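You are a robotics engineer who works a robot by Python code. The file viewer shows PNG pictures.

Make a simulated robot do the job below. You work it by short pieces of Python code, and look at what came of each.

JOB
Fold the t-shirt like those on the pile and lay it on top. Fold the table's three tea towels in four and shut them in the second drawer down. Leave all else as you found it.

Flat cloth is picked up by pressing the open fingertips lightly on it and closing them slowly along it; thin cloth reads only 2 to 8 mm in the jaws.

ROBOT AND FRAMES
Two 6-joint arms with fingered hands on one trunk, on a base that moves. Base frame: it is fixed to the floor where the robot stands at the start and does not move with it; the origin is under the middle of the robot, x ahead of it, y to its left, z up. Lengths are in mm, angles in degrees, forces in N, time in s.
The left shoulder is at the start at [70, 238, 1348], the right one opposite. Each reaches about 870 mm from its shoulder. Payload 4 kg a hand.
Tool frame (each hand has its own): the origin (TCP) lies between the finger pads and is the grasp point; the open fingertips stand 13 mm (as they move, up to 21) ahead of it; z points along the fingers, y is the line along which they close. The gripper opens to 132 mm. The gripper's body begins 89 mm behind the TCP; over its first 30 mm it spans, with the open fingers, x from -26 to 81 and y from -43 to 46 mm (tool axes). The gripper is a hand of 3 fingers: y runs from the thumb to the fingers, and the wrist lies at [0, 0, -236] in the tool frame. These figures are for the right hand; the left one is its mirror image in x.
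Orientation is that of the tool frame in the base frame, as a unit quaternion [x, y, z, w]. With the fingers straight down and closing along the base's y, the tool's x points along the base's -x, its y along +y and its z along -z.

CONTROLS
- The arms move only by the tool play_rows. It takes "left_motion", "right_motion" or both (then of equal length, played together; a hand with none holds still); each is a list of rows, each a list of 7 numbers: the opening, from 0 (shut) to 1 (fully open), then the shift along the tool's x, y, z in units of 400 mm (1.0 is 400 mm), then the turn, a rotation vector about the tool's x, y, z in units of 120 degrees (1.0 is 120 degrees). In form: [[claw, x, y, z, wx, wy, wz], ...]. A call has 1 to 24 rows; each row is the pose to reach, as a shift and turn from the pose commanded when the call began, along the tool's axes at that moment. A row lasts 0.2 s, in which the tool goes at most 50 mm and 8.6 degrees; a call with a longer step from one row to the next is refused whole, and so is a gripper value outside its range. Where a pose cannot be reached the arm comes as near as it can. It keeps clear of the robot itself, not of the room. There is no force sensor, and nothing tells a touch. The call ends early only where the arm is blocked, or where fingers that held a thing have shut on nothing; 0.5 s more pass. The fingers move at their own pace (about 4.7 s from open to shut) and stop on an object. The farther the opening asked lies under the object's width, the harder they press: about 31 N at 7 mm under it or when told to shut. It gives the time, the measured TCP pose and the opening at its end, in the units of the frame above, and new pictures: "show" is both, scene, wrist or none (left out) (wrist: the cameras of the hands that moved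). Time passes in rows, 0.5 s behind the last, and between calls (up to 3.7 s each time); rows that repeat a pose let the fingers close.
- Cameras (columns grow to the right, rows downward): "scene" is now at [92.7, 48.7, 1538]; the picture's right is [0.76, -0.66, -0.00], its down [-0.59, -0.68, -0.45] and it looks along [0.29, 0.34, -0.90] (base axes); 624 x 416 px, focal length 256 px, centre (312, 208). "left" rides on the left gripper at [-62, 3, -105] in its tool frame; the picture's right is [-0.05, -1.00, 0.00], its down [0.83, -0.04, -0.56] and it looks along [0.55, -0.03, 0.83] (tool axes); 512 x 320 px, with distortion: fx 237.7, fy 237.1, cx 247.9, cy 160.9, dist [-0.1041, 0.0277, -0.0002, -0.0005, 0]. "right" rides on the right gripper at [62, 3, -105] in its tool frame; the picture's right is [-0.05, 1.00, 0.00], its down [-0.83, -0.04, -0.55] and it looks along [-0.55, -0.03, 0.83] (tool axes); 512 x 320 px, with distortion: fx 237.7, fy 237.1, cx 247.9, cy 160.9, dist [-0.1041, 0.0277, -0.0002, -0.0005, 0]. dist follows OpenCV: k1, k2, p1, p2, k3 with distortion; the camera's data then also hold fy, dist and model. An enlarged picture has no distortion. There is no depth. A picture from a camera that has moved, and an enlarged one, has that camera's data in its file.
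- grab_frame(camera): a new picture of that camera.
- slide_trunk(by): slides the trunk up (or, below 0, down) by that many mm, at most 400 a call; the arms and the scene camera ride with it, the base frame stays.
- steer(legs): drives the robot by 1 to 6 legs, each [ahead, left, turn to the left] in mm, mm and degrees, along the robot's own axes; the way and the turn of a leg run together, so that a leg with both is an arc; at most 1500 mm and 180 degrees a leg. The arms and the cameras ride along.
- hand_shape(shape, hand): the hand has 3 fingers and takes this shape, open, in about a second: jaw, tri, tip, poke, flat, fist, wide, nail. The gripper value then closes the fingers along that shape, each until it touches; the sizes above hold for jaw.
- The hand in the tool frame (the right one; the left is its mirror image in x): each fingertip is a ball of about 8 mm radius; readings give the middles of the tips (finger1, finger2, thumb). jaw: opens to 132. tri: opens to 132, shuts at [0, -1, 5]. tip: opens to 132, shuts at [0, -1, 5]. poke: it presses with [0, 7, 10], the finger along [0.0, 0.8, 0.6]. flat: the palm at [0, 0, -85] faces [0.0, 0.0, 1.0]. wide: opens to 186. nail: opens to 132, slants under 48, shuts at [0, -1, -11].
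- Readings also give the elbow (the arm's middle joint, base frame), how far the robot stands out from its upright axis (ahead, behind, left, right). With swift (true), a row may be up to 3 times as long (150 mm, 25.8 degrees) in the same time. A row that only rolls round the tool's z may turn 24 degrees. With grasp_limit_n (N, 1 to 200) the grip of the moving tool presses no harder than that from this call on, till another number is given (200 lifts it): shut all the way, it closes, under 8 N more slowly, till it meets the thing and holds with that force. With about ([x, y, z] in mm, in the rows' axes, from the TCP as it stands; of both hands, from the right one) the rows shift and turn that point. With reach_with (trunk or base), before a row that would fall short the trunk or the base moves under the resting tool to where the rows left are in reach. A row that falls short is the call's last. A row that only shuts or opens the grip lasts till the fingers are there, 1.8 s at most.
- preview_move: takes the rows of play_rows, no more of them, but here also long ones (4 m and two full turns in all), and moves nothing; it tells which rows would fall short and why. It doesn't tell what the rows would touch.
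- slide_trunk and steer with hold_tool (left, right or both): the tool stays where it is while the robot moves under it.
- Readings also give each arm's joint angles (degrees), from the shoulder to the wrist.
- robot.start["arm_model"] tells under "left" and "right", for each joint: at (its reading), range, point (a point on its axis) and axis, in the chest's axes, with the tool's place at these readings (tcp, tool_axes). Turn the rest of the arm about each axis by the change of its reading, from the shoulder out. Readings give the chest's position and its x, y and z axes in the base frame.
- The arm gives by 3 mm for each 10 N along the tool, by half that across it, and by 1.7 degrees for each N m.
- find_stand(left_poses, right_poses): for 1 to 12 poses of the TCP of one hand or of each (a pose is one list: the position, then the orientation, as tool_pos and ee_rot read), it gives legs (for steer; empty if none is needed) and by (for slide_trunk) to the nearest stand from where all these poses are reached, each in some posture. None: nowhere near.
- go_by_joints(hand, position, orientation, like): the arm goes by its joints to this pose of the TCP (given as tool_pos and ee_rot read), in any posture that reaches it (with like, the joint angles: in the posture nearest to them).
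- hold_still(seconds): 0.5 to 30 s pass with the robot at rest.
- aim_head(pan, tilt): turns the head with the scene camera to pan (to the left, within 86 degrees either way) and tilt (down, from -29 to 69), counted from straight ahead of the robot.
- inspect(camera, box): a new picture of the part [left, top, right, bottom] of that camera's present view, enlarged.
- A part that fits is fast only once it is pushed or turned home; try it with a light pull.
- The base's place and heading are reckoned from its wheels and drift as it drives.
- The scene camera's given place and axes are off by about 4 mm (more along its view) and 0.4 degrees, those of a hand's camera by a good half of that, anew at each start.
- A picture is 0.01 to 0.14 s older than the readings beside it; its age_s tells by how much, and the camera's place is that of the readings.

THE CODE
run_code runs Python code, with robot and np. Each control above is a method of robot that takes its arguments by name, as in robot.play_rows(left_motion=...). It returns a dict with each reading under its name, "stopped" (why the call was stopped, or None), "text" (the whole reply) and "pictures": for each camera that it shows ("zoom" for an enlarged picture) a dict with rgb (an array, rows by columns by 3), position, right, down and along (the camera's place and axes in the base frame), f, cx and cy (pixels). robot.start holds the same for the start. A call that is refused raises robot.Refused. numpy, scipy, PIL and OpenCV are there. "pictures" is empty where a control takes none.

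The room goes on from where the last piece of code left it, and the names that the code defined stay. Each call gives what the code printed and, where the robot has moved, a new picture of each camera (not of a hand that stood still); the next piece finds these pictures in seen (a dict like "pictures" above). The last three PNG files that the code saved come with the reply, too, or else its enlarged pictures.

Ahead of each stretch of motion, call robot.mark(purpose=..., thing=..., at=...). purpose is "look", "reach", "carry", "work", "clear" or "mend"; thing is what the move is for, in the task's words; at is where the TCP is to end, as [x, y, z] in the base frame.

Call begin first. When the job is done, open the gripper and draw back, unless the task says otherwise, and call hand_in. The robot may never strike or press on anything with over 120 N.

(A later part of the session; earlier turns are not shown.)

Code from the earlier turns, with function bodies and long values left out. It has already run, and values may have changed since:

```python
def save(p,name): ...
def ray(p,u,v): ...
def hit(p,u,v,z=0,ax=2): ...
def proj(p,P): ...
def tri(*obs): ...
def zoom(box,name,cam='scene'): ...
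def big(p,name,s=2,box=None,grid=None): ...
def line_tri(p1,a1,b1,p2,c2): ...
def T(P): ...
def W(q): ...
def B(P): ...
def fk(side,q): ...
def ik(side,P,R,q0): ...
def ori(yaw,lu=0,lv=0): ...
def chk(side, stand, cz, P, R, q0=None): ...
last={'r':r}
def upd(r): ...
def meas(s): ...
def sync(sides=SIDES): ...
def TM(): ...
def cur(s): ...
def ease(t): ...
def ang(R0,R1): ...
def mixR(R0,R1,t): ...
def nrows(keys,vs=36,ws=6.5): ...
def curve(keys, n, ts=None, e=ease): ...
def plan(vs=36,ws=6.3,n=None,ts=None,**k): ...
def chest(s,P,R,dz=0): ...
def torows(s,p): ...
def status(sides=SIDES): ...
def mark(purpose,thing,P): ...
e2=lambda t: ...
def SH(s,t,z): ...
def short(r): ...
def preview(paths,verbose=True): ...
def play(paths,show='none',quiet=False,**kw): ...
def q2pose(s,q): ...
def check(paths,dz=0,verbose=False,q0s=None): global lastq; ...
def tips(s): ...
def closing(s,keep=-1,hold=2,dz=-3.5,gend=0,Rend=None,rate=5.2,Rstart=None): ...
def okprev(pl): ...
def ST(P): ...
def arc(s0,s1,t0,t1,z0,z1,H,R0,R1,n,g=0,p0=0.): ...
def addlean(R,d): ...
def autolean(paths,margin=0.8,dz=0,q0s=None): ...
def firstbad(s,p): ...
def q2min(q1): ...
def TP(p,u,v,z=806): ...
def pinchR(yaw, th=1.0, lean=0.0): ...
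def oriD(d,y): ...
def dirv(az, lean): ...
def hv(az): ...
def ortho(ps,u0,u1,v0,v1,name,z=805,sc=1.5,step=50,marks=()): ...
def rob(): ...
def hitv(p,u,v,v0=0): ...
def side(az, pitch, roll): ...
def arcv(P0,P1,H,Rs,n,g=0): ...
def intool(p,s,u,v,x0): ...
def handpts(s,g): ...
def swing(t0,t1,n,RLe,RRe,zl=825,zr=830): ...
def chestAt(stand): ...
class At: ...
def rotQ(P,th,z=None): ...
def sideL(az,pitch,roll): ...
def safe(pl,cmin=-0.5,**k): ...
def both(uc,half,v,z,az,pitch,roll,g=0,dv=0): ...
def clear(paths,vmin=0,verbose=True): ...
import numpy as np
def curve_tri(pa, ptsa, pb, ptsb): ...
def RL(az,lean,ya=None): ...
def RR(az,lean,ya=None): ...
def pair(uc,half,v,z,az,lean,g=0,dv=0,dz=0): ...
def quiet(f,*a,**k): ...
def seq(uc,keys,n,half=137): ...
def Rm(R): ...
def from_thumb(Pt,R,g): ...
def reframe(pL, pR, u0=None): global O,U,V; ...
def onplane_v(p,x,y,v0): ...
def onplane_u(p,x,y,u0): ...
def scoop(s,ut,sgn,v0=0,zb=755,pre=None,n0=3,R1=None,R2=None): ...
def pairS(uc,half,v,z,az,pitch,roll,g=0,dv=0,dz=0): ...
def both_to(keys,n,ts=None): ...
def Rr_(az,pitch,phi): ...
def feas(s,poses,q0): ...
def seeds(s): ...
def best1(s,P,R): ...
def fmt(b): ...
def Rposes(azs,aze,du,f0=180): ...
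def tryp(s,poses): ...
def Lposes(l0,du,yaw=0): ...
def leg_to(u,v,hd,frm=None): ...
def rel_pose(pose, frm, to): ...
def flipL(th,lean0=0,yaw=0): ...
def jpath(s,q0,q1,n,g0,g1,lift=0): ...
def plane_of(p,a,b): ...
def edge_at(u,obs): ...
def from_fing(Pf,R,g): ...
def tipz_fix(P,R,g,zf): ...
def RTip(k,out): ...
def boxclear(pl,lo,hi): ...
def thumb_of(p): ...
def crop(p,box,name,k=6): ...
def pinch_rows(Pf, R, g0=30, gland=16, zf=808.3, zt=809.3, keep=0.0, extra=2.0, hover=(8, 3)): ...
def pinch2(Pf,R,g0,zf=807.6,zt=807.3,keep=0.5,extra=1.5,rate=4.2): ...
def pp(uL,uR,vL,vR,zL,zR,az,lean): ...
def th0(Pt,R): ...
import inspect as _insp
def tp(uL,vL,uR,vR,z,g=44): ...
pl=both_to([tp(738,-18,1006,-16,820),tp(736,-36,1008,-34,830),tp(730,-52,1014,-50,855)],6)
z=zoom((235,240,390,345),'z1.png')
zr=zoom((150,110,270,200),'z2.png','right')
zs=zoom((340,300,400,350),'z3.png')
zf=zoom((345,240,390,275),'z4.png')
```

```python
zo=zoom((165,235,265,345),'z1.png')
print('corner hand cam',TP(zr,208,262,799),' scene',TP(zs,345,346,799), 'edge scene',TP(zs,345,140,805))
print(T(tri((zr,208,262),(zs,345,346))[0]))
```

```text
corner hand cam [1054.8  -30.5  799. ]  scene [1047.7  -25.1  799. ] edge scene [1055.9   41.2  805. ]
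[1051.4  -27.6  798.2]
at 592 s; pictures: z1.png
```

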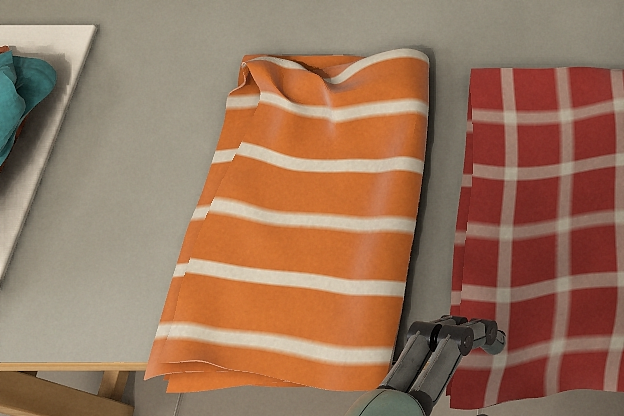

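```python
S2=(620,-192,-55)
uR=1060
with At(S2+(1300,)):
    pR_pre=(np.array([1032,-75,815.]),Rr_(92,20,180),44)
    pL_pre=(np.array([1045,215,865.]),flipL(0,9),44)
    bR=best1('right',*pR_pre[:2]); bL=best1('left',*pL_pre[:2])
    print(fmt(bR),fmt(bL))
    for th in (-3,0):
        R=flipL(th,9); print(np.round(R,2))
    # seeds with q6 about +100
    for q in ([-30,20,0,90,60,-40,100],[-20,10,0,80,-60,-40,100],[-30,10,0,80,0,-60,100]):
        qq,e=ik('right',*chest('right',pR_pre[0],pR_pre[1],0),np.array(q,float)); print(np.round(qq,1),e)
```

```text
26(  87)    2( -27)
[[-0.   1.  -0.1]
 [ 1.   0.  -0.2]
 [-0.2 -0.1 -1. ]]
[[-0.   1.   0. ]
 [ 1.   0.  -0.2]
 [-0.2  0.  -1. ]]
[-21.3  16.5   0.   97.   91.5 -52.5  86.7] 3.4584985758309063e-06
[-21.3  16.5   0.   97.   91.5 -52.5  86.7] 1.0688295626788797e-09
[-21.3  16.5   0.   97.   91.5 -52.5  86.7] 3.098898440971173e-08
at 592 s; pictures: none, as the robot has not moved
```

```python
def keysF2(uR,uL,vfar):
    kR=[(np.array([uR-28,-75,815.]),Rr_(92,20,180),44),(np.array([uR-28,-15,805.]),Rr_(92,20,180),0),(np.array([uR-45,-8,860.]),Rr_(98,22,134),0),(np.array([uR-75,-5,900.]),Rr_(104,24,88),0)]
    kL=[(np.array([uR-15,vfar-25,865.]),flipL(0,9),44),(np.array([uR-15,vfar-22,812.]),flipL(0,9),0),(np.array([uR-40,vfar-22,865.]),flipL(15,10),0),(np.array([uR-75,vfar-22,900.]),flipL(30,11),0)]
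    kR2=[(np.array([uR-75-185,-5,900.]),Rr_(104,24,88),0),(np.array([uL+23,-10,829.]),Rr_(117,27,22),0)]
    kL2=[(np.array([uR-75-185,vfar-22,900.]),flipL(30,11),0),(np.array([uL+31,vfar-25,833.]),flipL(60,12),0)]
    return kR,kL,kR2,kL2
kR,kL,kR2,kL2=keysF2(1060,686,245)
for du in (0,15,30):
  for hd in (-53,-55,-58):
    for vv in (-192,-200):
        with At((620+du,vv,hd,1300)):
            a=feas('right',kR,[-21,16,0,97,91,-52,87])[0]; b=tryp('left',kL)
        with At((620+du-185,vv,hd,1300)):
            c=feas('right',kR2,[-21,16,0,97,91,-52,0])[0]; d=tryp('left',kL2)
        a_=np.radians(-hd); cv=vv+240*np.cos(a_)+210*np.sin(a_)
        print(du,hd,vv,np.round([a,b,c,d],1),'corner v',round(cv))
```

```text
0 -53 -192 [17.3  0.5  6.7  5.6] corner v 120
0 -53 -200 [15.5  1.8  5.3  6.9] corner v 112
0 -55 -192 [14.2  2.5  4.5  8.8] corner v 118
0 -55 -200 [12.5  3.8  3.1 10.1] corner v 110
0 -58 -192 [ 9.7  5.2  1.3 13.9] corner v 113
0 -58 -200 [ 8.   6.3 -0.  15.3] corner v 105
15 -53 -192 [15.2  0.5  4.5  7.3] corner v 120
15 -53 -200 [13.3  1.9  3.1  8.6] corner v 112
15 -55 -192 [12.1  2.2  2.4 10.6] corner v 118
15 -55 -200 [10.3  3.4  1.  12. ] corner v 110
15 -58 -192 [ 7.7  4.8 -0.7 16. ] corner v 113
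15 -58 -200 [ 6.   6.  -2.  17.3] corner v 105
30 -53 -192 [12.8  0.1  2.2  9.1] corner v 120
30 -53 -200 [11.   1.3  0.8 10.5] corner v 112
30 -55 -192 [ 9.8  1.8  0.2 12.6] corner v 118
30 -55 -200 [ 8.   3.  -1.2 14. ] corner v 110
30 -58 -192 [ 5.4  4.6 -2.8 18.2] corner v 113
30 -58 -200 [ 3.7  5.8 -4.2 19.6] corner v 105
at 592 s; pictures: none, as the robot has not moved
```

```python
S2=(620,-196,-55)
with At(S2+(1300,)):
    pR_pre=(np.array([1032,-80,812.]),Rr_(92,20,180),44)
    pL_pre=(np.array([1048,215,870.]),flipL(0,9),44)
    qR0=feas('right',[pR_pre],[-21,16,0,97,91,-52,87])[1][0]; qL0=best1('left',*pL_pre[:2])[1]
print(qR0,qL0)
qRc=np.array(last['r']['right_joint angles']);qLc=np.array(last['r']['left_joint angles'])
for n in (16,18,20):
    pl={'left':jpath('left',qLc,qL0,n,44,44,lift=10),'right':jpath('right',qRc,qR0,n,44,44,lift=10)}
    ok=check(pl)
    if ok: break
print(n,safe(pl))
print([np.round(p[0]) for p in pl['left'][::3]],[np.round(p[0]) for p in pl['right'][::3]])
```

```text
[-21.2  16.4   0.   96.3  91.9 -52.6  86. ] [  40.4  -13.     0.    58.1   -1.8 -103.3  -26.5]
left n 16 err 0.0@2 body -2.2@11 step 31 3.5 min [ -49.  -13.   58.   -2. -103.  -30.] max [ 40.  -7. 117.  29. -42. -26.]
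right n 16 err 0.0@0 body 6.4@0 step 15 9.7 min [-52.  -3.  96.  34. -53. -22.] max [-21.  16. 120.  92. -40.  86.]
left n 18 err 0.0@3 body -2.0@12 step 28 3.1 min [ -50.  -13.   58.   -2. -103.  -30.] max [ 40.  -7. 118.  29. -42. -26.]
right n 18 err 0.0@10 body 6.3@0 step 13 8.6 min [-52.  -3.  96.  34. -53. -22.] max [-21.  16. 120.  92. -40.  86.]
left n 20 err 0.0@5 body -2.2@14 step 25 2.8 min [ -50.  -13.   58.   -2. -103.  -30.] max [ 40.  -7. 118.  29. -42. -26.]
right n 20 err 0.0@3 body 6.2@0 step 12 7.8 min [-52.  -3.  96.  33. -53. -23.] max [-21.  16. 120.  92. -40.  86.]
left n 20 err 0.0@5 body -2.2@14 step 25 2.8 min [ -50.  -13.   58.   -2. -103.  -30.] max [ 40.  -7. 118.  29. -42. -26.]
right n 20 err 0.0@3 body 6.2@0 step 12 7.8 min [-52.  -3.  96.  33. -53. -23.] max [-21.  16. 120.  92. -40.  86.]
clear {'left': (4.7, 6, 2), 'right': (61.3, 2, 2)}
20 False
[array([735., -13., 868.]), array([754.,  37., 844.]), array([771.,  98., 831.]), array([784., 165., 838.]), array([789., 229., 867.]), array([788., 283., 917.]), array([781., 323., 979.])] [array([1013.,  -19.,  878.]), array([1002.,    2.,  881.]), array([994.,  26., 885.]), array([990.,  53., 892.]), array([991.,  82., 903.]), array([997., 112., 918.]), array([1007.,  140.,  936.])]
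at 592 s; pictures: none, as the robot has not moved
```

```python
def jp2(s,q0,q1,n,g0,g1,lift=0,bump=None,pw=1.0):
    out=[]
    for i in range(1,n+1):
        t=i/n; t=0.8*t+0.2*(3*t*t-2*t**3)
        q=np.array(q0)*(1-t)+np.array(q1)*t
        if bump is not None: q=q+np.array(bump,float)*np.sin(np.pi*t)
        P,R=q2pose(s,q)[:2]
        out.append((np.array(P)+np.array([0,0,lift*np.sin(np.pi*t**pw)]),R,g0*(1-t)+g1*t))
    return out
n=20
pl={'left':jp2('left',qLc,qL0,n,44,44,lift=80,bump=[0,4,0,0,0,0,0]),'right':jp2('right',qRc,qR0,n,44,44)}
print(safe(pl))
print([np.round(p[0]) for p in pl['left'][::3]])
```

```text
left n 20 err 0.0@6 body -0.5@14 step 24 2.7 min [ -51.  -13.   58.   -2. -103.  -29.] max [ 40.  -6. 119.  29. -42. -25.]
right n 20 err 0.0@2 body 6.3@0 step 12 7.8 min [-52.  -3.  96.  34. -53. -23.] max [-21.  16. 119.  92. -39.  86.]
clear {'left': (45.4, 2, 2), 'right': (52.9, 3, 2)}
left hand would fall short: row 15, 16, 17, 18, 19, 20 (row 15: the arm would meet the robot's body; short by 15.0 mm and 2.0 degrees; another posture of the arm reaches the last pose; with reach_with the robot looks for a place from which the rows are in reach)
left fingertips at the last pose, as now bent (base frame): [[-1194.0, -237.0, 996.0], [-1206.0, -258.0, 992.0], [-1148.0, -278.0, 995.0]]
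right fingertips at the last pose, as now bent (base frame): [[-1021.0, -5.0, 911.0], [-1000.0, -16.0, 911.0], [-1020.0, -29.0, 969.0]]
False
[array([733., -14., 874.]), array([741.,  34., 875.]), array([743.,  95., 884.]), array([744., 164., 900.]), array([751., 231., 922.]), array([763., 286., 952.]), array([775., 323., 988.])]
at 592 s; pictures: scene
```

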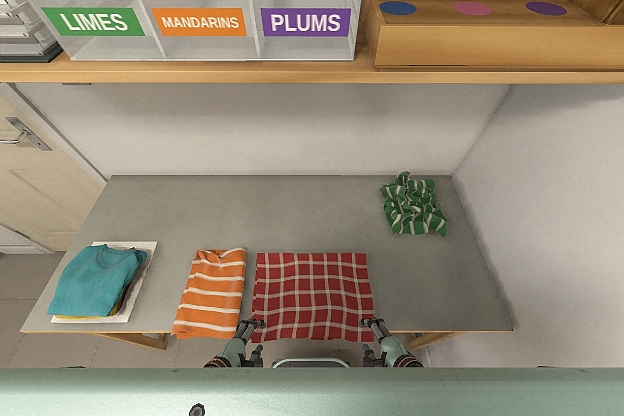

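```python
print([(q,round(float(q2min(q)),1)) for q in (-50,-30,0,10,20,25,30,35,40,45,50)])
with At((620,-196,-55,1300)):
    print([np.round(q) for q in feas('left',kL,qL0)[1]])
def jp3(s,q0,q1,n,g0,g1,lift=0,b2=0,pw=1.5):
    out=[]
    for i in range(1,n+1):
        t=i/n; t=0.8*t+0.2*(3*t*t-2*t**3)
        q=np.array(q0)*(1-t)+np.array(q1)*t
        q[1]+=b2*np.sin(np.pi*t**pw)
        P,R=q2pose(s,q)[:2]
        out.append((np.array(P)+np.array([0,0,lift*np.sin(np.pi*t)]),R,g0*(1-t)+g1*t))
    return out
pl['left']=jp3('left',qLc,qL0,n,44,44,lift=70,b2=7,pw=2.5)
print(safe(pl))
```

```text
[(-50, -9.1), (-30, -9.2), (0, -9.3), (10, -9.3), (20, -9.4), (25, -11.0), (30, -12.6), (35, -14.1), (40, -15.6), (45, -16.9), (50, -18.2)]
[array([  40.,  -12.,    0.,   58.,   -1., -103.,  -27.]), array([ 41., -11.,   0.,  47.,  -0., -93., -27.]), array([  25.,   -8.,    0.,   81.,    9., -100.,  -31.]), array([ 13.,   0.,   0., 102.,  26., -95., -31.])]
left n 20 err 0.0@5 body -0.2@5 step 29 3.1 min [ -51.  -13.   58.   -2. -103.  -29.] max [ 40.  -5. 119.  29. -42. -26.]
right n 20 err 0.0@2 body 6.3@0 step 12 7.8 min [-52.  -3.  96.  34. -53. -23.] max [-21.  16. 119.  92. -39.  86.]
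clear {'left': (43.3, 2, 2), 'right': (52.9, 3, 2)}
left hand would fall short: row 4, 5, 6, 7, 8, 9, 10, 11 (row 4: the arm would meet the robot's body; short by 3.0 mm and 0.0 degrees; another posture of the arm reaches the last pose; with reach_with the robot looks for a place from which the rows are in reach)
left fingertips at the last pose, as now bent (base frame): [[-1194.0, -237.0, 996.0], [-1206.0, -258.0, 992.0], [-1148.0, -278.0, 995.0]]
right fingertips at the last pose, as now bent (base frame): [[-1021.0, -5.0, 911.0], [-1000.0, -16.0, 911.0], [-1020.0, -29.0, 969.0]]
False
at 592 s; pictures: scene
```

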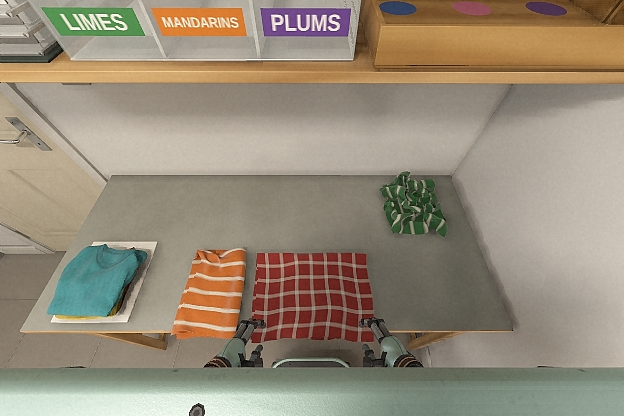

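```python
def jp3(s,q0,q1,n,g0,g1,lift=0,b2=0):
    out=[]
    for i in range(1,n+1):
        t=i/n; t=0.8*t+0.2*(3*t*t-2*t**3)
        q=np.array(q0)*(1-t)+np.array(q1)*t
        q[1]+=b2*np.sin(np.pi*t**1.6)**0.8 if t<1 else 0
        P,R=q2pose(s,q)[:2]
        out.append((np.array(P)+np.array([0,0,lift*np.sin(np.pi*t)]),R,g0*(1-t)+g1*t))
    return out
pl['left']=jp3('left',qLc,qL0,n,44,44,lift=65,b2=9)
print(safe(pl))
print([np.round(p[0]) for p in pl['left'][::3]])
```

```text
left n 20 err 0.0@5 body 2.6@0 step 33 3.1 min [ -51.  -13.   58.   -2. -103.  -29.] max [ 40.  -2. 119.  29. -42. -25.]
right n 20 err 0.0@2 body 6.3@0 step 12 7.8 min [-52.  -3.  96.  34. -53. -23.] max [-21.  16. 119.  92. -39.  86.]
clear {'left': (38.0, 3, 2), 'right': (52.9, 3, 2)}
True
[array([733., -13., 872.]), array([739.,  34., 866.]), array([728.,  94., 867.]), array([705., 163., 878.]), array([690., 232., 901.]), array([704., 289., 936.]), array([752., 326., 982.])]
at 592 s; pictures: scene
```

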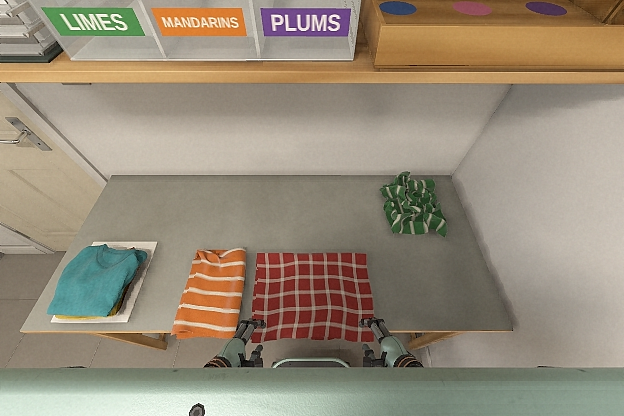

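```python
mark('reach','red tea towel, right edge',(1032,-15,805))
r=play(pl)
if not r['bad']:
    lg=[float(x) for x in leg_to(*S2)]; print(lg)
    r=upd(robot.steer(legs=[lg])); sync(); print(r['stopped'],rob()); status()
```

```text
left at [779.3 335.8 998.6] off [ 0.6  3.6 -1.8] ang 0.4 gap 43.2 tips [[-12.5, 30.3, 4.7], [12.2, 30.5, 5.7], [-0.7, -30.3, 4.0]] q [40.4, -13.2, 0.0, 58.3, -2.2, -103.3, -26.7]
right at [1010.1  151.6  940.4] off [-0.2  3.  -1.9] ang 0.3 gap 43.6 tips [[13.1, 30.2, 5.1], [-11.7, 29.3, 5.6], [0.3, -31.4, 3.6]] q [-21.2, 16.4, 0.0, 96.2, 92.1, -52.6, 85.8]
t 597.6 chest z 1430.0
[-67.01027325727952, 253.5826795605062, -54.65068255871816]
None (np.float64(618.5365867932763), np.float64(-201.2779439305302), np.float64(-52.749317441281846))
left at [1031.2  225.7  998.6] off [0. 0. 0.] ang 0.0 gap 43.2 tips [[-12.5, 30.3, 4.7], [12.2, 30.5, 5.7], [-0.7, -30.3, 4.0]] q [40.4, -13.2, 0.0, 58.2, -2.2, -103.2, -26.7]
right at [1025.  -70.  941.] off [0. 0. 0.] ang 0.0 gap 43.6 tips [[13.1, 30.2, 5.1], [-11.7, 29.3, 5.6], [0.3, -31.4, 3.6]] q [-21.3, 16.4, 0.0, 96.4, 92.1, -52.6, 85.9]
t 600.9 chest z 1430.0
at 601 s; pictures: scene, right, left
```

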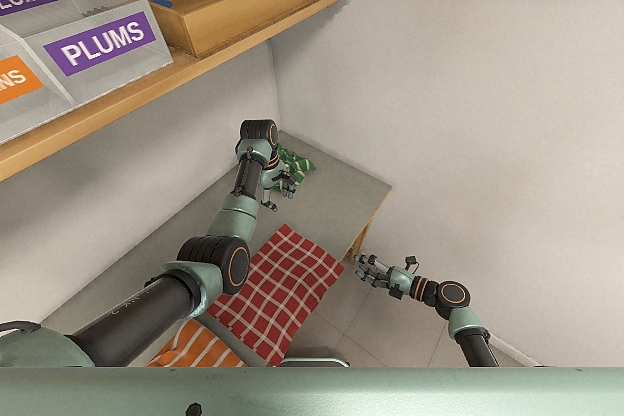

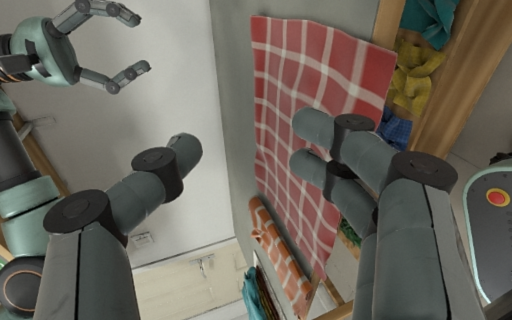

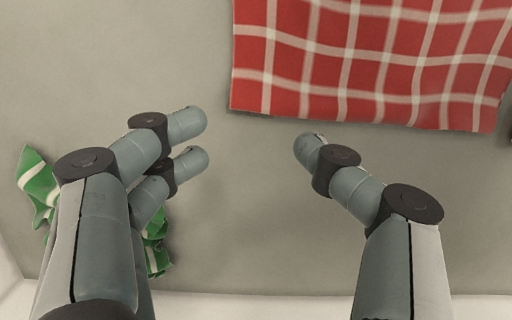

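```python
ps=seen['scene'];pl_=seen['left'];pr_=seen['right']
zs=zoom((255,170,405,300),'z1.png')
zl=zoom((200,40,330,140),'z2.png','left')
zr=zoom((320,0,450,120),'z3.png','right')
```

```text
at 601 s; pictures: z1.png, z2.png, z3.png
```

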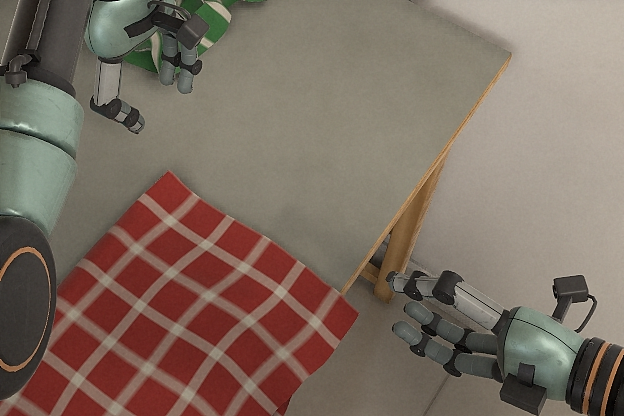

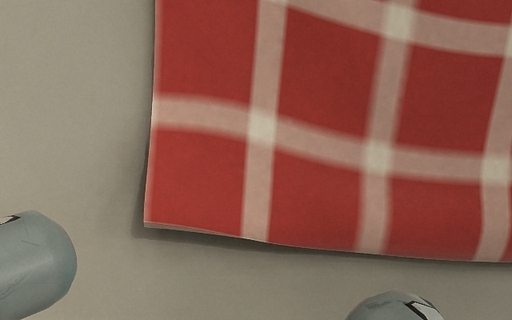

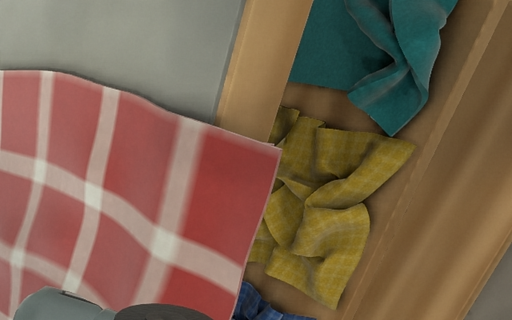

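```python
print('table corner',TP(zs,511,53,802),'edge',TP(zs,341,292,802), 'right cam edge',TP(zr,215,123,802),TP(zr,246,2,802))
a=tri((zr,282,149),(zs,359,313));print('near corner',T(a[0]),a[1])
a=tri((zl,144,224),(zs,168,171));print('far corner',T(a[0]),a[1])
a=tri((zl,144,224),(pr_,251,16));print('far corner',T(a[0]),a[1])
print(TP(zl,144,224,808),TP(zl,152,112,806),TP(zl,156,3,806),TP(zl,255,240,808),TP(zl,490,260,808))
print(TP(zr,282,149,798),TP(zr,215,125,805))
```

```text
table corner [1465.    20.5  802. ] edge [1053.8   12.1  802. ] right cam edge [1053.7    0.2  802. ] [1087.2    1.1  802. ]
near corner [1048.9  -16.1  789.2] [2.193667553680602, 2.193667553680519]
far corner [1049.8  248.   821.9] [2.6025967691603613, 2.602596769160617]
far corner [1052.4  246.8  818.4] [1.0567409882960777, 1.0567409882960435]
[1051.9  249.   808. ] [1051.2  204.8  806. ] [1051.8  166.4  806. ] [1004.7  251.8  808. ] [903.  252.1 808. ]
[1049.9  -25.1  798. ] [1053.8   -2.9  805. ]
at 601 s; pictures: none, as the robot has not moved
```

```python
r=upd(robot.slide_trunk(by=-130)); sync(); print(r['stopped']); status()
zl=zoom((170,60,370,200),'z2.png','left')
zr=zoom((170,60,370,200),'z3.png','right')
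```

```text
None
left at [1031.2  225.4  869.8] off [0. 0. 0.] ang 0.0 gap 43.2 tips [[-12.5, 30.3, 4.7], [12.2, 30.5, 5.7], [-0.7, -30.3, 4.0]] q [40.4, -13.2, 0.0, 58.4, -2.2, -103.4, -26.7]
right at [1024.8  -70.6  811.4] off [0. 0. 0.] ang 0.0 gap 43.6 tips [[13.1, 30.2, 5.1], [-11.7, 29.3, 5.6], [0.3, -31.4, 3.6]] q [-21.4, 16.5, 0.0, 96.5, 92.1, -52.5, 86.0]
t 603.0 chest z 1300.2
at 603 s; pictures: scene, right, left, z2.png, z3.png
```

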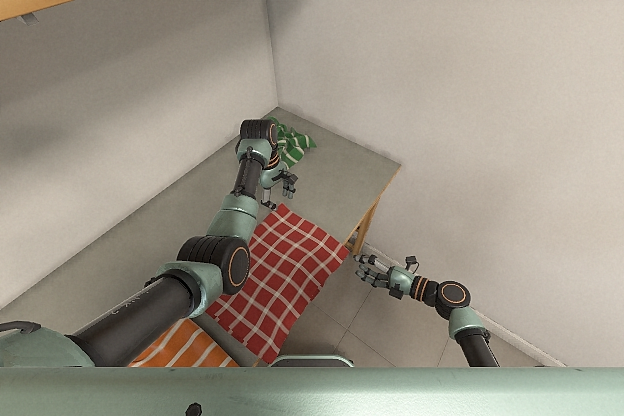

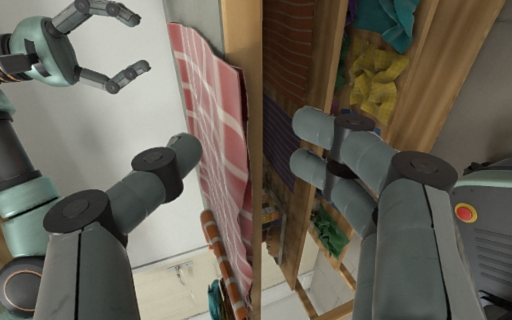

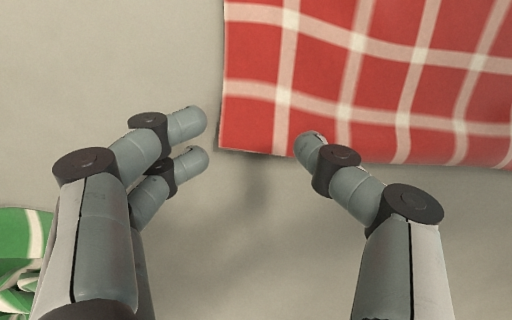

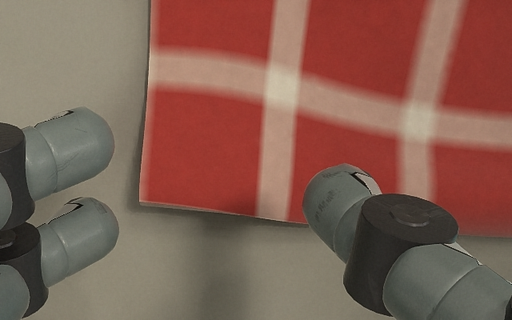

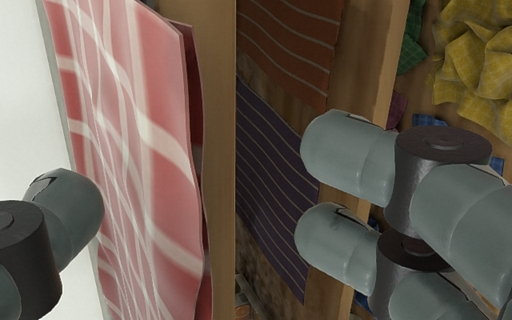

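```python
pr2=seen['right']
a=tri((zr,181,37),(pr_,397,53));print('top corner',T(a[0]),a[1])
print('bottom corner on u=1049',onplane_u(zr,191,26,1049), 'top',onplane_u(zr,181,37,1049))
print('edge: table bottom', onplane_v(zr,235,30,0), 'table top',onplane_v(zr,158,5,0))
a=tri((zl,139,203),(pl_,230,109));print('far corner',T(a[0]),a[1])
print([TP(zl,x,y,z) for x,y,z in [(139,203,812),(147,100,808),(152,3,806),(270,220,810),(500,237,808)]])
zr=zoom((160,10,290,110),'z3.png','right')
```

```text
top corner [1050.3  -27.9  802.1] [0.8060152804217853, 0.8060152804219]
bottom corner on u=1049 [1049.   -18.   795.8] top [1049.   -26.4  801.6]
edge: table bottom [1040.3    0.   774.3] table top [1051.2    0.   800.3]
far corner [1050.6  245.6  822.8] [0.30191312847702123, 0.3019131284770355]
[array([1051.9,  250. ,  812. ]), array([1050.8,  214.6,  808. ]), array([1050.6,  185. ,  806. ]), array([1004.4,  253.6,  810. ]), array([917. , 254.2, 808. ])]
at 603 s; pictures: z3.png
```

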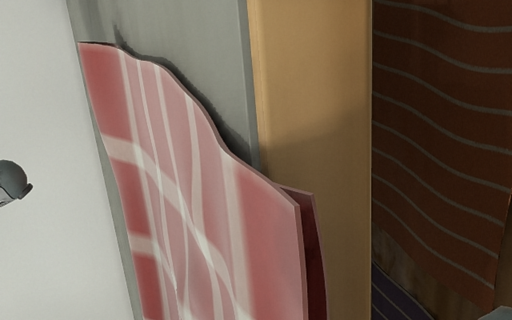

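```python
RgR=Rr_(92,20,180); RgL=flipL(0,9)
pin=pinch2((1061.5,226),RgL,36,zf=810,zt=810.3,keep=0.4,extra=1.5,rate=4.2)
L=curve([cur('left'),pin[0]],4)+pin[1:]
Rr=curve([cur('right'),from_fing((1027,-30,772),RgR,44),from_fing((1027,-11.5,773),RgR,44)],6)
for i in range(1,10):
    k=i/9; Rr.append(from_fing((1027,-11.5+1.0*k,773+25*min(1,k*1.25)),RgR,44*(1-k)))
Rr+=[Rr[-1]]*2
print(len(L),len(Rr))
pl={'left':L,'right':Rr}
print(safe(pl,cmin=-5.5))
print(clear({'right':Rr}))
```

```text
17 17
left n 17 err 0.0@0 body 2.9@0 step 13 0.6 min [  41.  -13.   46.   -2. -101.  -29.] max [ 42. -12.  56.  -0. -92. -27.]
right n 17 err 0.0@6 body 14.9@5 step 13 0.6 min [-20.   6.  92.  80. -53.  86.] max [-15.  15.  96.  90. -52.  90.]
clear {'left': (-3.4, 14, 0), 'right': (2.3, 16, 0)}
True
clear {'right': (2.3, 16, 0)}
{'right': (2.3, 16, 0)}
at 603 s; pictures: scene
```

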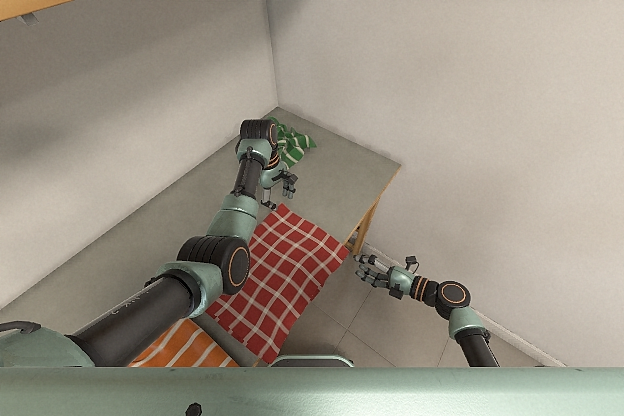

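```python
r=play({s:p[:6] for s,p in pl.items()},show='wrist')
zl=zoom((140,80,360,220),'z2.png','left')
zr=zoom((150,60,380,205),'z3.png','right')
print(tips('left'),tips('right'))
```

```text
left at [1035.9  227.4  815.9] off [0.5 0.7 1.3] ang 0.3 gap 36.4 tips [[-12.2, 26.0, 6.2], [12.6, 25.7, 5.1], [0.6, -27.7, 4.1]] q [41.6, -12.0, 0.0, 46.6, -0.7, -92.3, -28.8]
right at [1026.7   -6.   802.5] off [-0.1 -0.1 -0.4] ang 0.1 gap 43.6 tips [[13.1, 30.2, 5.1], [-11.7, 29.3, 5.6], [0.3, -31.4, 3.6]] q [-15.0, 5.8, 0.0, 91.8, 80.7, -52.6, 88.3]
t 604.7 chest z 1300.3
[[1062.   214.5  812. ]
 [1061.7  239.2  809.3]
 [1008.3  227.3  811.4]] [[1039.9  -11.1  772.3]
 [1015.1  -11.1  773.1]
 [1026.6    8.1  830.8]]
at 605 s; pictures: scene, right, left, z2.png, z3.png
```

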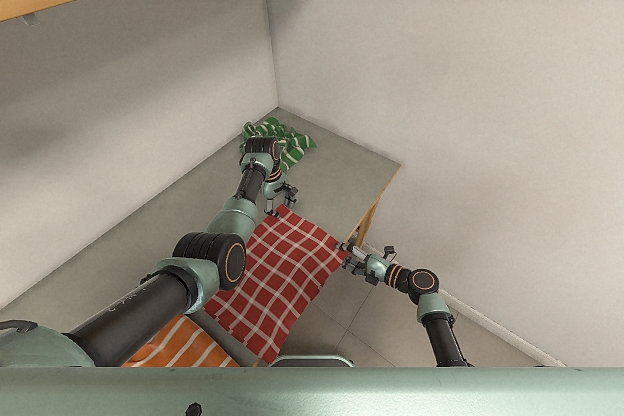

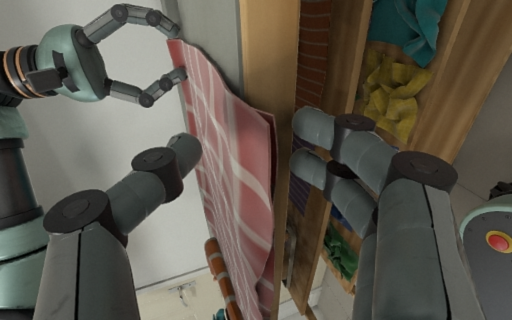

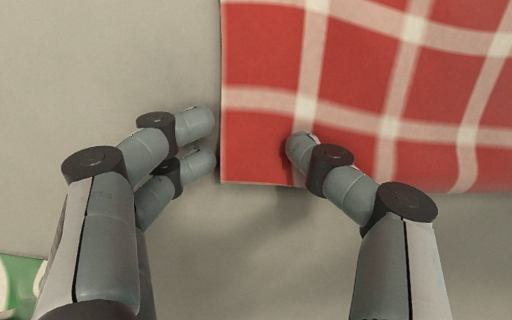

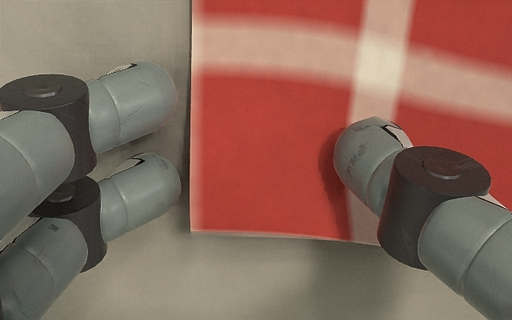

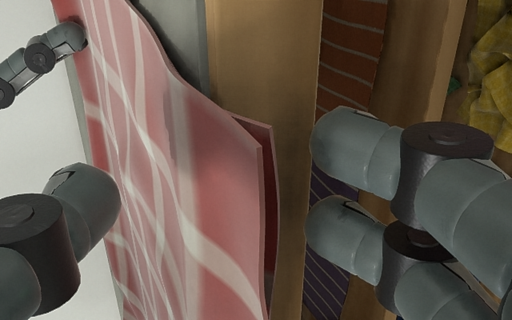

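```python
r=play({s:p[6:] for s,p in pl.items()},show='wrist',grasp_limit_n=14)
zl=zoom((140,80,360,220),'z2.png','left')
zr=zoom((150,60,380,205),'z3.png','right')
print(tips('left'),tips('right'))
```

```text
left at [1033.7  227.   815.1] off [1.8 0.3 1.8] ang 0.3 gap 5.6 tips [[-11.8, 1.4, 1.6], [12.1, 9.0, 4.3], [-0.5, -5.2, 1.3]] q [40.9, -11.9, 0.0, 47.8, -0.7, -92.6, -29.0]
right at [1026.7  -12.3  806.9] off [-0.3  0.1 -0.3] ang 0.3 gap 0.0 tips [[12.2, 6.4, 7.3], [-11.6, 5.6, 7.0], [-0.1, -10.6, 5.9]] q [-15.9, 6.8, 0.0, 93.3, 81.2, -52.5, 89.0]
t 607.4 chest z 1300.2
[[1035.1  215.1  815.3]
 [1042.7  238.4  809.2]
 [1028.5  226.3  813.8]] [[1038.8   -7.2  798.4]
 [1015.    -8.   799.3]
 [1026.3   -3.2  814.9]]
at 608 s; pictures: scene, right, left, z2.png, z3.png
```

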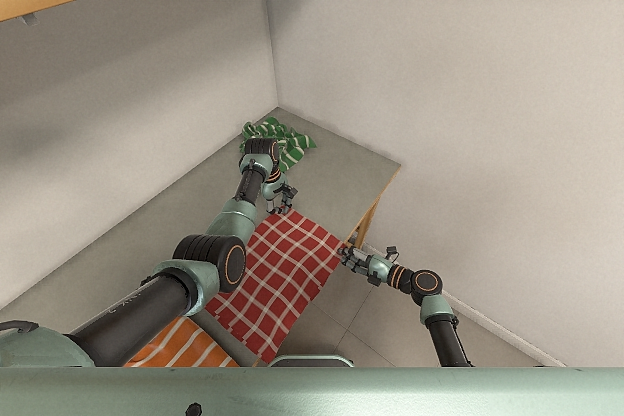

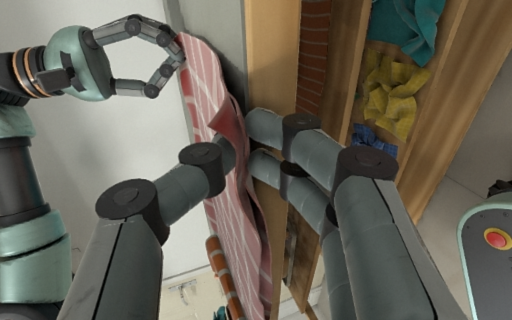

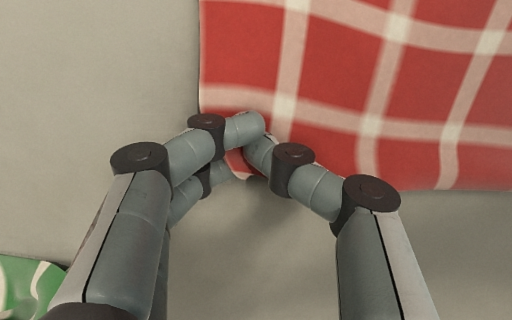

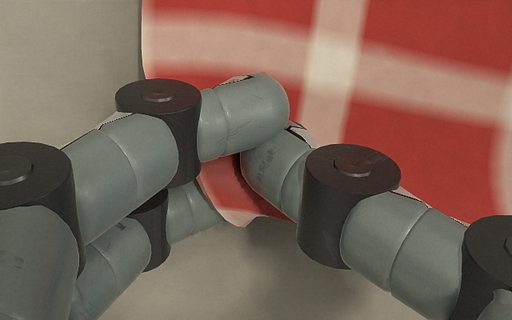

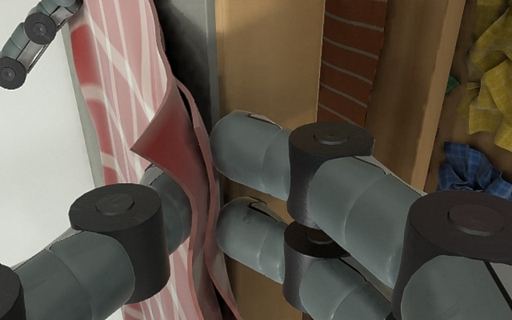

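```python
A=lambda *a: np.array(a,float)
keys=[((A(1028,226,835),flipL(5,9),0),(A(1023,-14,828),Rr_(94,20,166),0)),
      ((A(1012,225,866),flipL(15,10),0),(A(1008,-12,862),Rr_(98,22,134),0)),
      ((A(982,224,900),flipL(30,11),0),(A(978,-10,900),Rr_(104,24,88),0))]
pl=both_to(keys,15)
print(safe(pl,cmin=-3))
```

```text
left n 15 err 0.0@1 body 2.3@5 step 8 2.4 min [ 15. -12.  51.  -0. -99. -34.] max [ 39.  -2.  99.  25. -94. -30.]
right n 15 err 0.0@6 body 15.6@14 step 8 8.1 min [-18.   6.  94.  67. -70.  16.] max [-16.   8. 115.  80. -53.  87.]
clear {'left': (3.4, 0, 0), 'right': (2.6, 0, 0)}
True
at 608 s; pictures: scene
```

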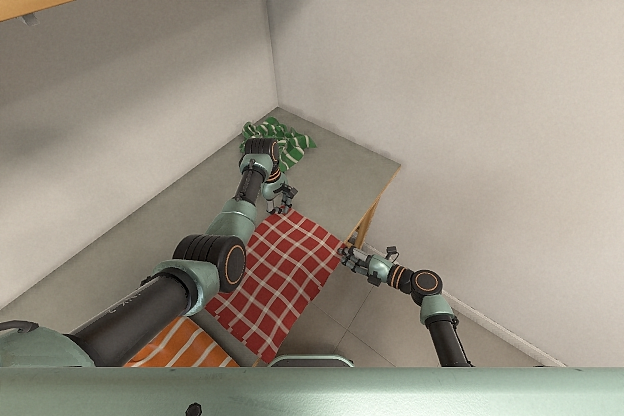

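```python
mark('work','red tea towel, second fold',(710,-10,829))
r=play(pl,show='wrist')
z=zoom((200,150,400,370),'z1.png')
```

```text
left at [980.6 224.3 900. ] off [-1.4  0.3  0. ] ang 0.2 gap 0.0 tips [[-12.0, 3.1, 5.2], [11.8, 8.0, 5.5], [0.2, -5.1, 2.4]] q [15.0, -2.2, 0.0, 99.4, 24.5, -95.9, -33.2]
right at [978.   -9.1 899.1] off [ 0.   0.9 -0.9] ang 0.2 gap 0.0 tips [[12.1, 6.5, 5.9], [-12.1, 7.0, 6.7], [0.3, -8.5, 4.4]] q [-17.5, 6.6, 0.0, 114.5, 67.8, -69.7, 15.6]
t 611.8 chest z 1300.2
at 612 s; pictures: scene, right, left, z1.png
```

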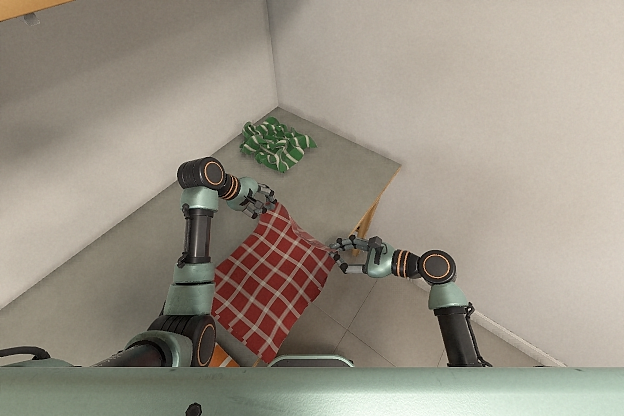

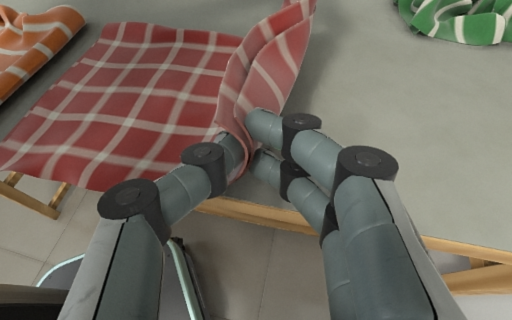

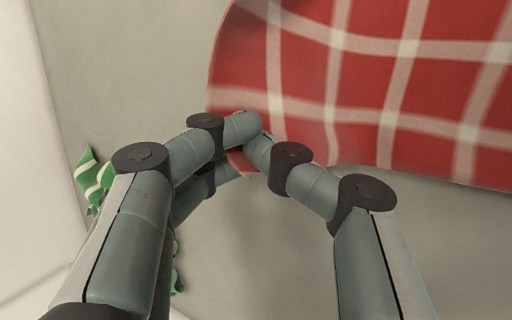

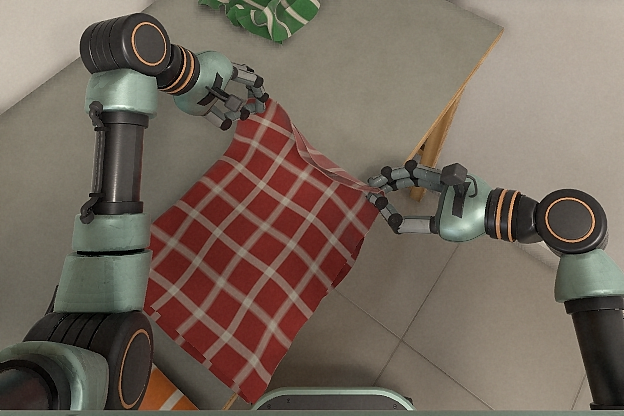

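```python
u0,v0,h0=rob()
lg=[float(x) for x in leg_to(u0-185,v0-3,h0)]; print(lg)
r=upd(robot.steer(legs=[lg])); sync(); print(r['stopped'],rob()); status()
```

```text
[-149.07494687161562, 109.59315770259101, 0.0]
None (np.float64(435.99227203069375), np.float64(-207.60353859500196), np.float64(-52.949317441281835))
left at [799.  222.2 899.4] off [0. 0. 0.] ang 0.0 gap 0.0 tips [[-12.0, 3.1, 5.2], [11.8, 8.0, 5.5], [0.2, -5.1, 2.4]] q [15.1, -2.2, 0.0, 99.2, 24.6, -95.9, -33.3]
right at [796.3 -11.3 898.9] off [0. 0. 0.] ang 0.0 gap 0.0 tips [[12.1, 6.5, 5.9], [-12.1, 7.0, 6.7], [0.3, -8.5, 4.4]] q [-17.5, 6.6, 0.0, 114.4, 67.8, -69.7, 15.6]
t 614.5 chest z 1300.2
at 615 s; pictures: scene, right, left
```

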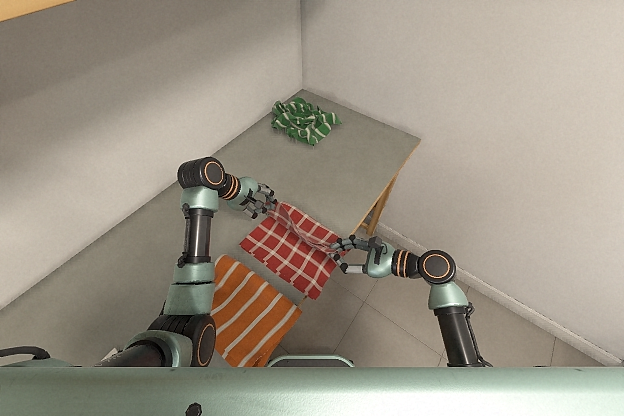

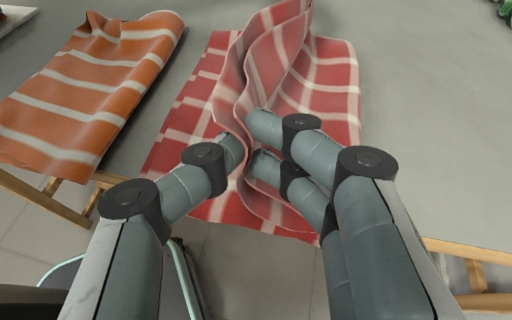

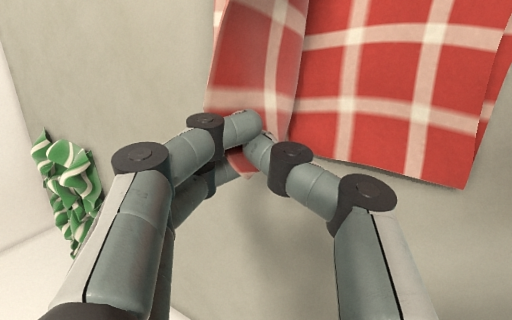

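```python
ps=seen['scene'];pl_=seen['left'];pr_=seen['right']
zs=zoom((225,185,375,315),'z1.png')
zr=zoom((100,10,380,250),'z3.png','right')
print('far left corner',TP(pl_,464,189,812),TP(pl_,478,130,806),TP(pl_,510,55,805),TP(pl_,335,162,812))
print('edge, right cam',TP(pr_,95,172,802),TP(pr_,135,177,802),TP(pr_,430,238,802),TP(pr_,505,250,802))
```

```text
far left corner [677.2 249.1 812. ] [681.1 209.4 806. ] [680.6 164.4 805. ] [766.  251.3 812. ]
edge, right cam [635.5  -6.5 802. ] [679.7  -1.7 802. ] [950.8   0.6 802. ] [1014.1    3.4  802. ]
at 615 s; pictures: z1.png, z3.png
```

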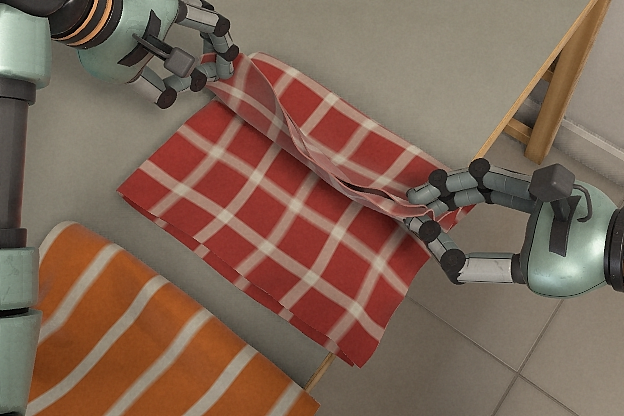

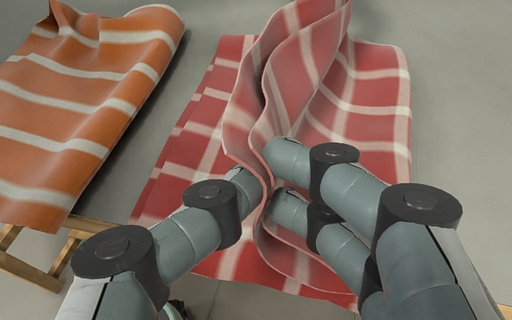

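```python
print('scene: near-left top',TP(zs,361,368,800),'bottom',TP(zs,354,366,797),'far-left',TP(zs,117,190,812),'table edge',TP(zs,306,387,802),TP(zs,330,353,802),TP(zs,475,157,802))
print('right cam left edge',TP(zr,128,222,803),TP(zr,170,135,804),TP(zr,222,35,812),'table edge',TP(zr,72,215,802))
print('loop right side',TP(zr,410,140,815),TP(zr,400,48,815))
```

```text
scene: near-left top [689.8 -22.5 800. ] bottom [688.2 -16.4 797. ] far-left [679.  253.4 812. ] table edge [649.9   4.1 802. ] [683.5   5.3 802. ] [915.7   8.7 802. ]
right cam left edge [683.7  -0.2 803. ] [678.4  91.2 804. ] [677.7 248.8 812. ] table edge [637.3  -4.1 802. ]
loop right side [886.5 120.8 815. ] [877.9 258.5 815. ]
at 615 s; pictures: none, as the robot has not moved
```

```python
for th in (60,50,42):
    fin=((A(709,226,833),flipL(th,12),0),(A(709,-15,829),Rr_(117,27,22),0))
    pl=both_to([((A(748,225,872),flipL((30+th)/2,12),0),(A(745,-14,868),Rr_(110,26,55),0)),fin],12)
    rel={'left':[from_thumb(thumb_of(fin[0]),fin[0][1],g) for g in (0,10,20,30)],'right':[from_thumb(thumb_of(fin[1]),fin[1][1],g) for g in (0,10,20,30)]}
    print(th,check(pl),clear(pl),boxclear(pl,(448,-15,802),(648,272,832)),clear(rel),boxclear(rel,(448,-15,802),(648,272,832)))
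```

```text
left n 12 err 0.0@8 body 8.8@0 step 11 3.1 min [-12.  -1.  99.  27. -94. -64.] max [ 13.  19. 105.  75. -52. -34.]
right n 12 err 0.0@6 body 5.5@11 step 12 7.5 min [-21.  -4. 107.  60. -80. -68.] max [-18.   6. 114.  67. -70.  11.]
clear {'left': (6.6, 11, 8), 'right': (16.5, 11, 2)}
clear {'left': (6.6, 0, 8), 'right': (16.5, 0, 2)}
60 True {'left': (6.6, 11, 8), 'right': (16.5, 11, 2)} {'left': -10.8, 'right': 41.7} {'left': (6.6, 0, 8), 'right': (16.5, 0, 2)} {'left': -10.8, 'right': 41.7}
left n 12 err 0.0@7 body 8.5@0 step 11 2.1 min [ -9.  -1. 100.  27. -95. -49.] max [ 14.  18. 106.  60. -61. -33.]
right n 12 err 0.0@6 body 5.5@11 step 12 7.5 min [-21.  -4. 107.  60. -80. -68.] max [-18.   6. 114.  67. -70.  11.]
clear {'left': (14.0, 11, 2), 'right': (16.5, 11, 2)}
clear {'left': (14.0, 3, 2), 'right': (16.5, 0, 2)}
50 True {'left': (14.0, 11, 2), 'right': (16.5, 11, 2)} {'left': -11.0, 'right': 41.7} {'left': (14.0, 3, 2), 'right': (16.5, 0, 2)} {'left': -11.0, 'right': 41.7}
left n 12 err 0.0@5 body 8.4@0 step 11 1.3 min [ -6.  -1. 100.  26. -95. -42.] max [ 14.  16. 105.  50. -71. -33.]
right n 12 err 0.0@6 body 5.5@11 step 12 7.5 min [-21.  -4. 107.  60. -80. -68.] max [-18.   6. 114.  67. -70.  11.]
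clear {'left': (14.4, 11, 2), 'right': (16.5, 11, 2)}
clear {'left': (14.4, 0, 2), 'right': (16.5, 0, 2)}
42 True {'left': (14.4, 11, 2), 'right': (16.5, 11, 2)} {'left': -3.9, 'right': 41.7} {'left': (14.4, 0, 2), 'right': (16.5, 0, 2)} {'left': -3.9, 'right': 41.7}
at 615 s; pictures: none, as the robot has not moved
```

```python
fin=((A(711,226,835),flipL(38,12),0),(A(711,-15,830),Rr_(117,27,22),0))
pl=both_to([((A(748,225,872),flipL(34,12),0),(A(745,-14,868),Rr_(110,26,55),0)),fin],11)
print(boxclear(pl,(448,-15,802),(648,272,832)))
if safe(pl):
    r=play(pl,show='wrist')
    zs=zoom((215,190,365,320),'z1.png')
```

```text
{'left': 2.5, 'right': 43.8}
left n 11 err 0.0@5 body 8.4@0 step 12 0.9 min [ -4.  -1. 100.  26. -95. -39.] max [ 14.  14. 105.  46. -76. -33.]
right n 11 err 0.0@6 body 5.7@10 step 13 8.2 min [-21.  -3. 107.  60. -80. -68.] max [-18.   6. 114.  67. -70.  11.]
clear {'left': (16.7, 10, 2), 'right': (17.3, 10, 2)}
left at [710.3 226.2 835.2] off [-0.7  0.2  0.2] ang 0.2 gap 0.0 tips [[-11.9, 1.9, 3.0], [11.8, 8.0, 5.5], [0.2, -5.1, 2.4]] q [-3.6, 13.8, 0.0, 104.8, 45.5, -76.2, -38.5]
right at [711.6 -15.  830.1] off [ 0.6 -0.   0.1] ang 0.2 gap 0.0 tips [[12.1, 6.5, 5.9], [-12.4, 5.8, 6.3], [0.3, -8.5, 4.4]] q [-20.6, -3.0, 0.0, 106.4, 60.6, -79.9, -67.7]
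t 617.8 chest z 1300.2
at 618 s; pictures: scene, right, left, z1.png
```

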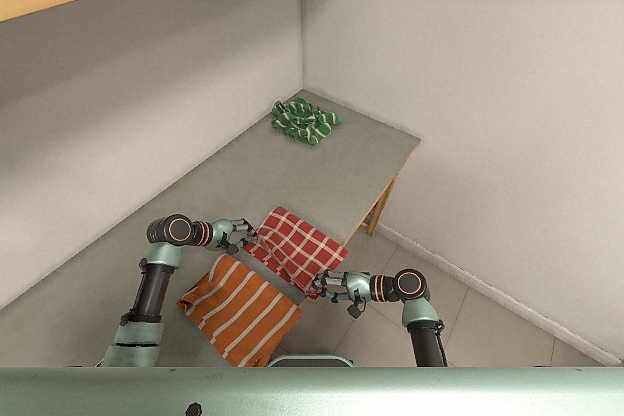

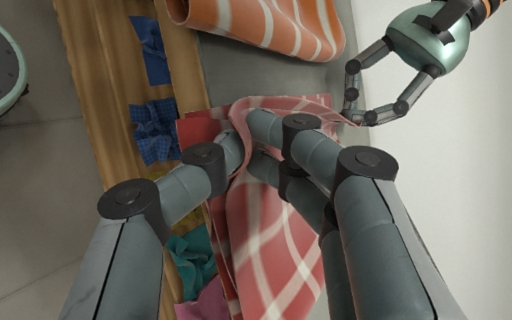

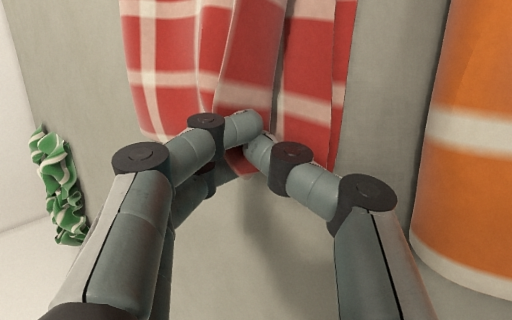

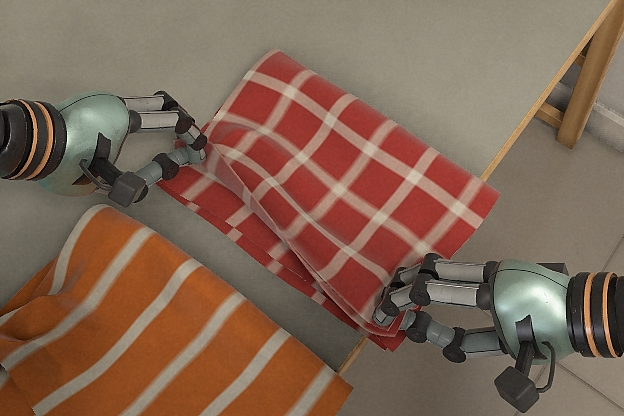

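```python
zl=zoom((150,0,390,190),'z2.png','left')
zr=zoom((160,60,400,210),'z3.png','right')
zq=zoom((235,210,315,290),'z4.png')
print(tips('left'),tips('right'))
```

```text
[[712.1 214.  836. ]
 [721.4 236.6 833.9]
 [707.8 225.9 830.2]] [[699.2 -10.1 836.9]
 [721.   -3.5 827.9]
 [708.3 -16.2 821.2]]
at 618 s; pictures: z2.png, z3.png, z4.png
```

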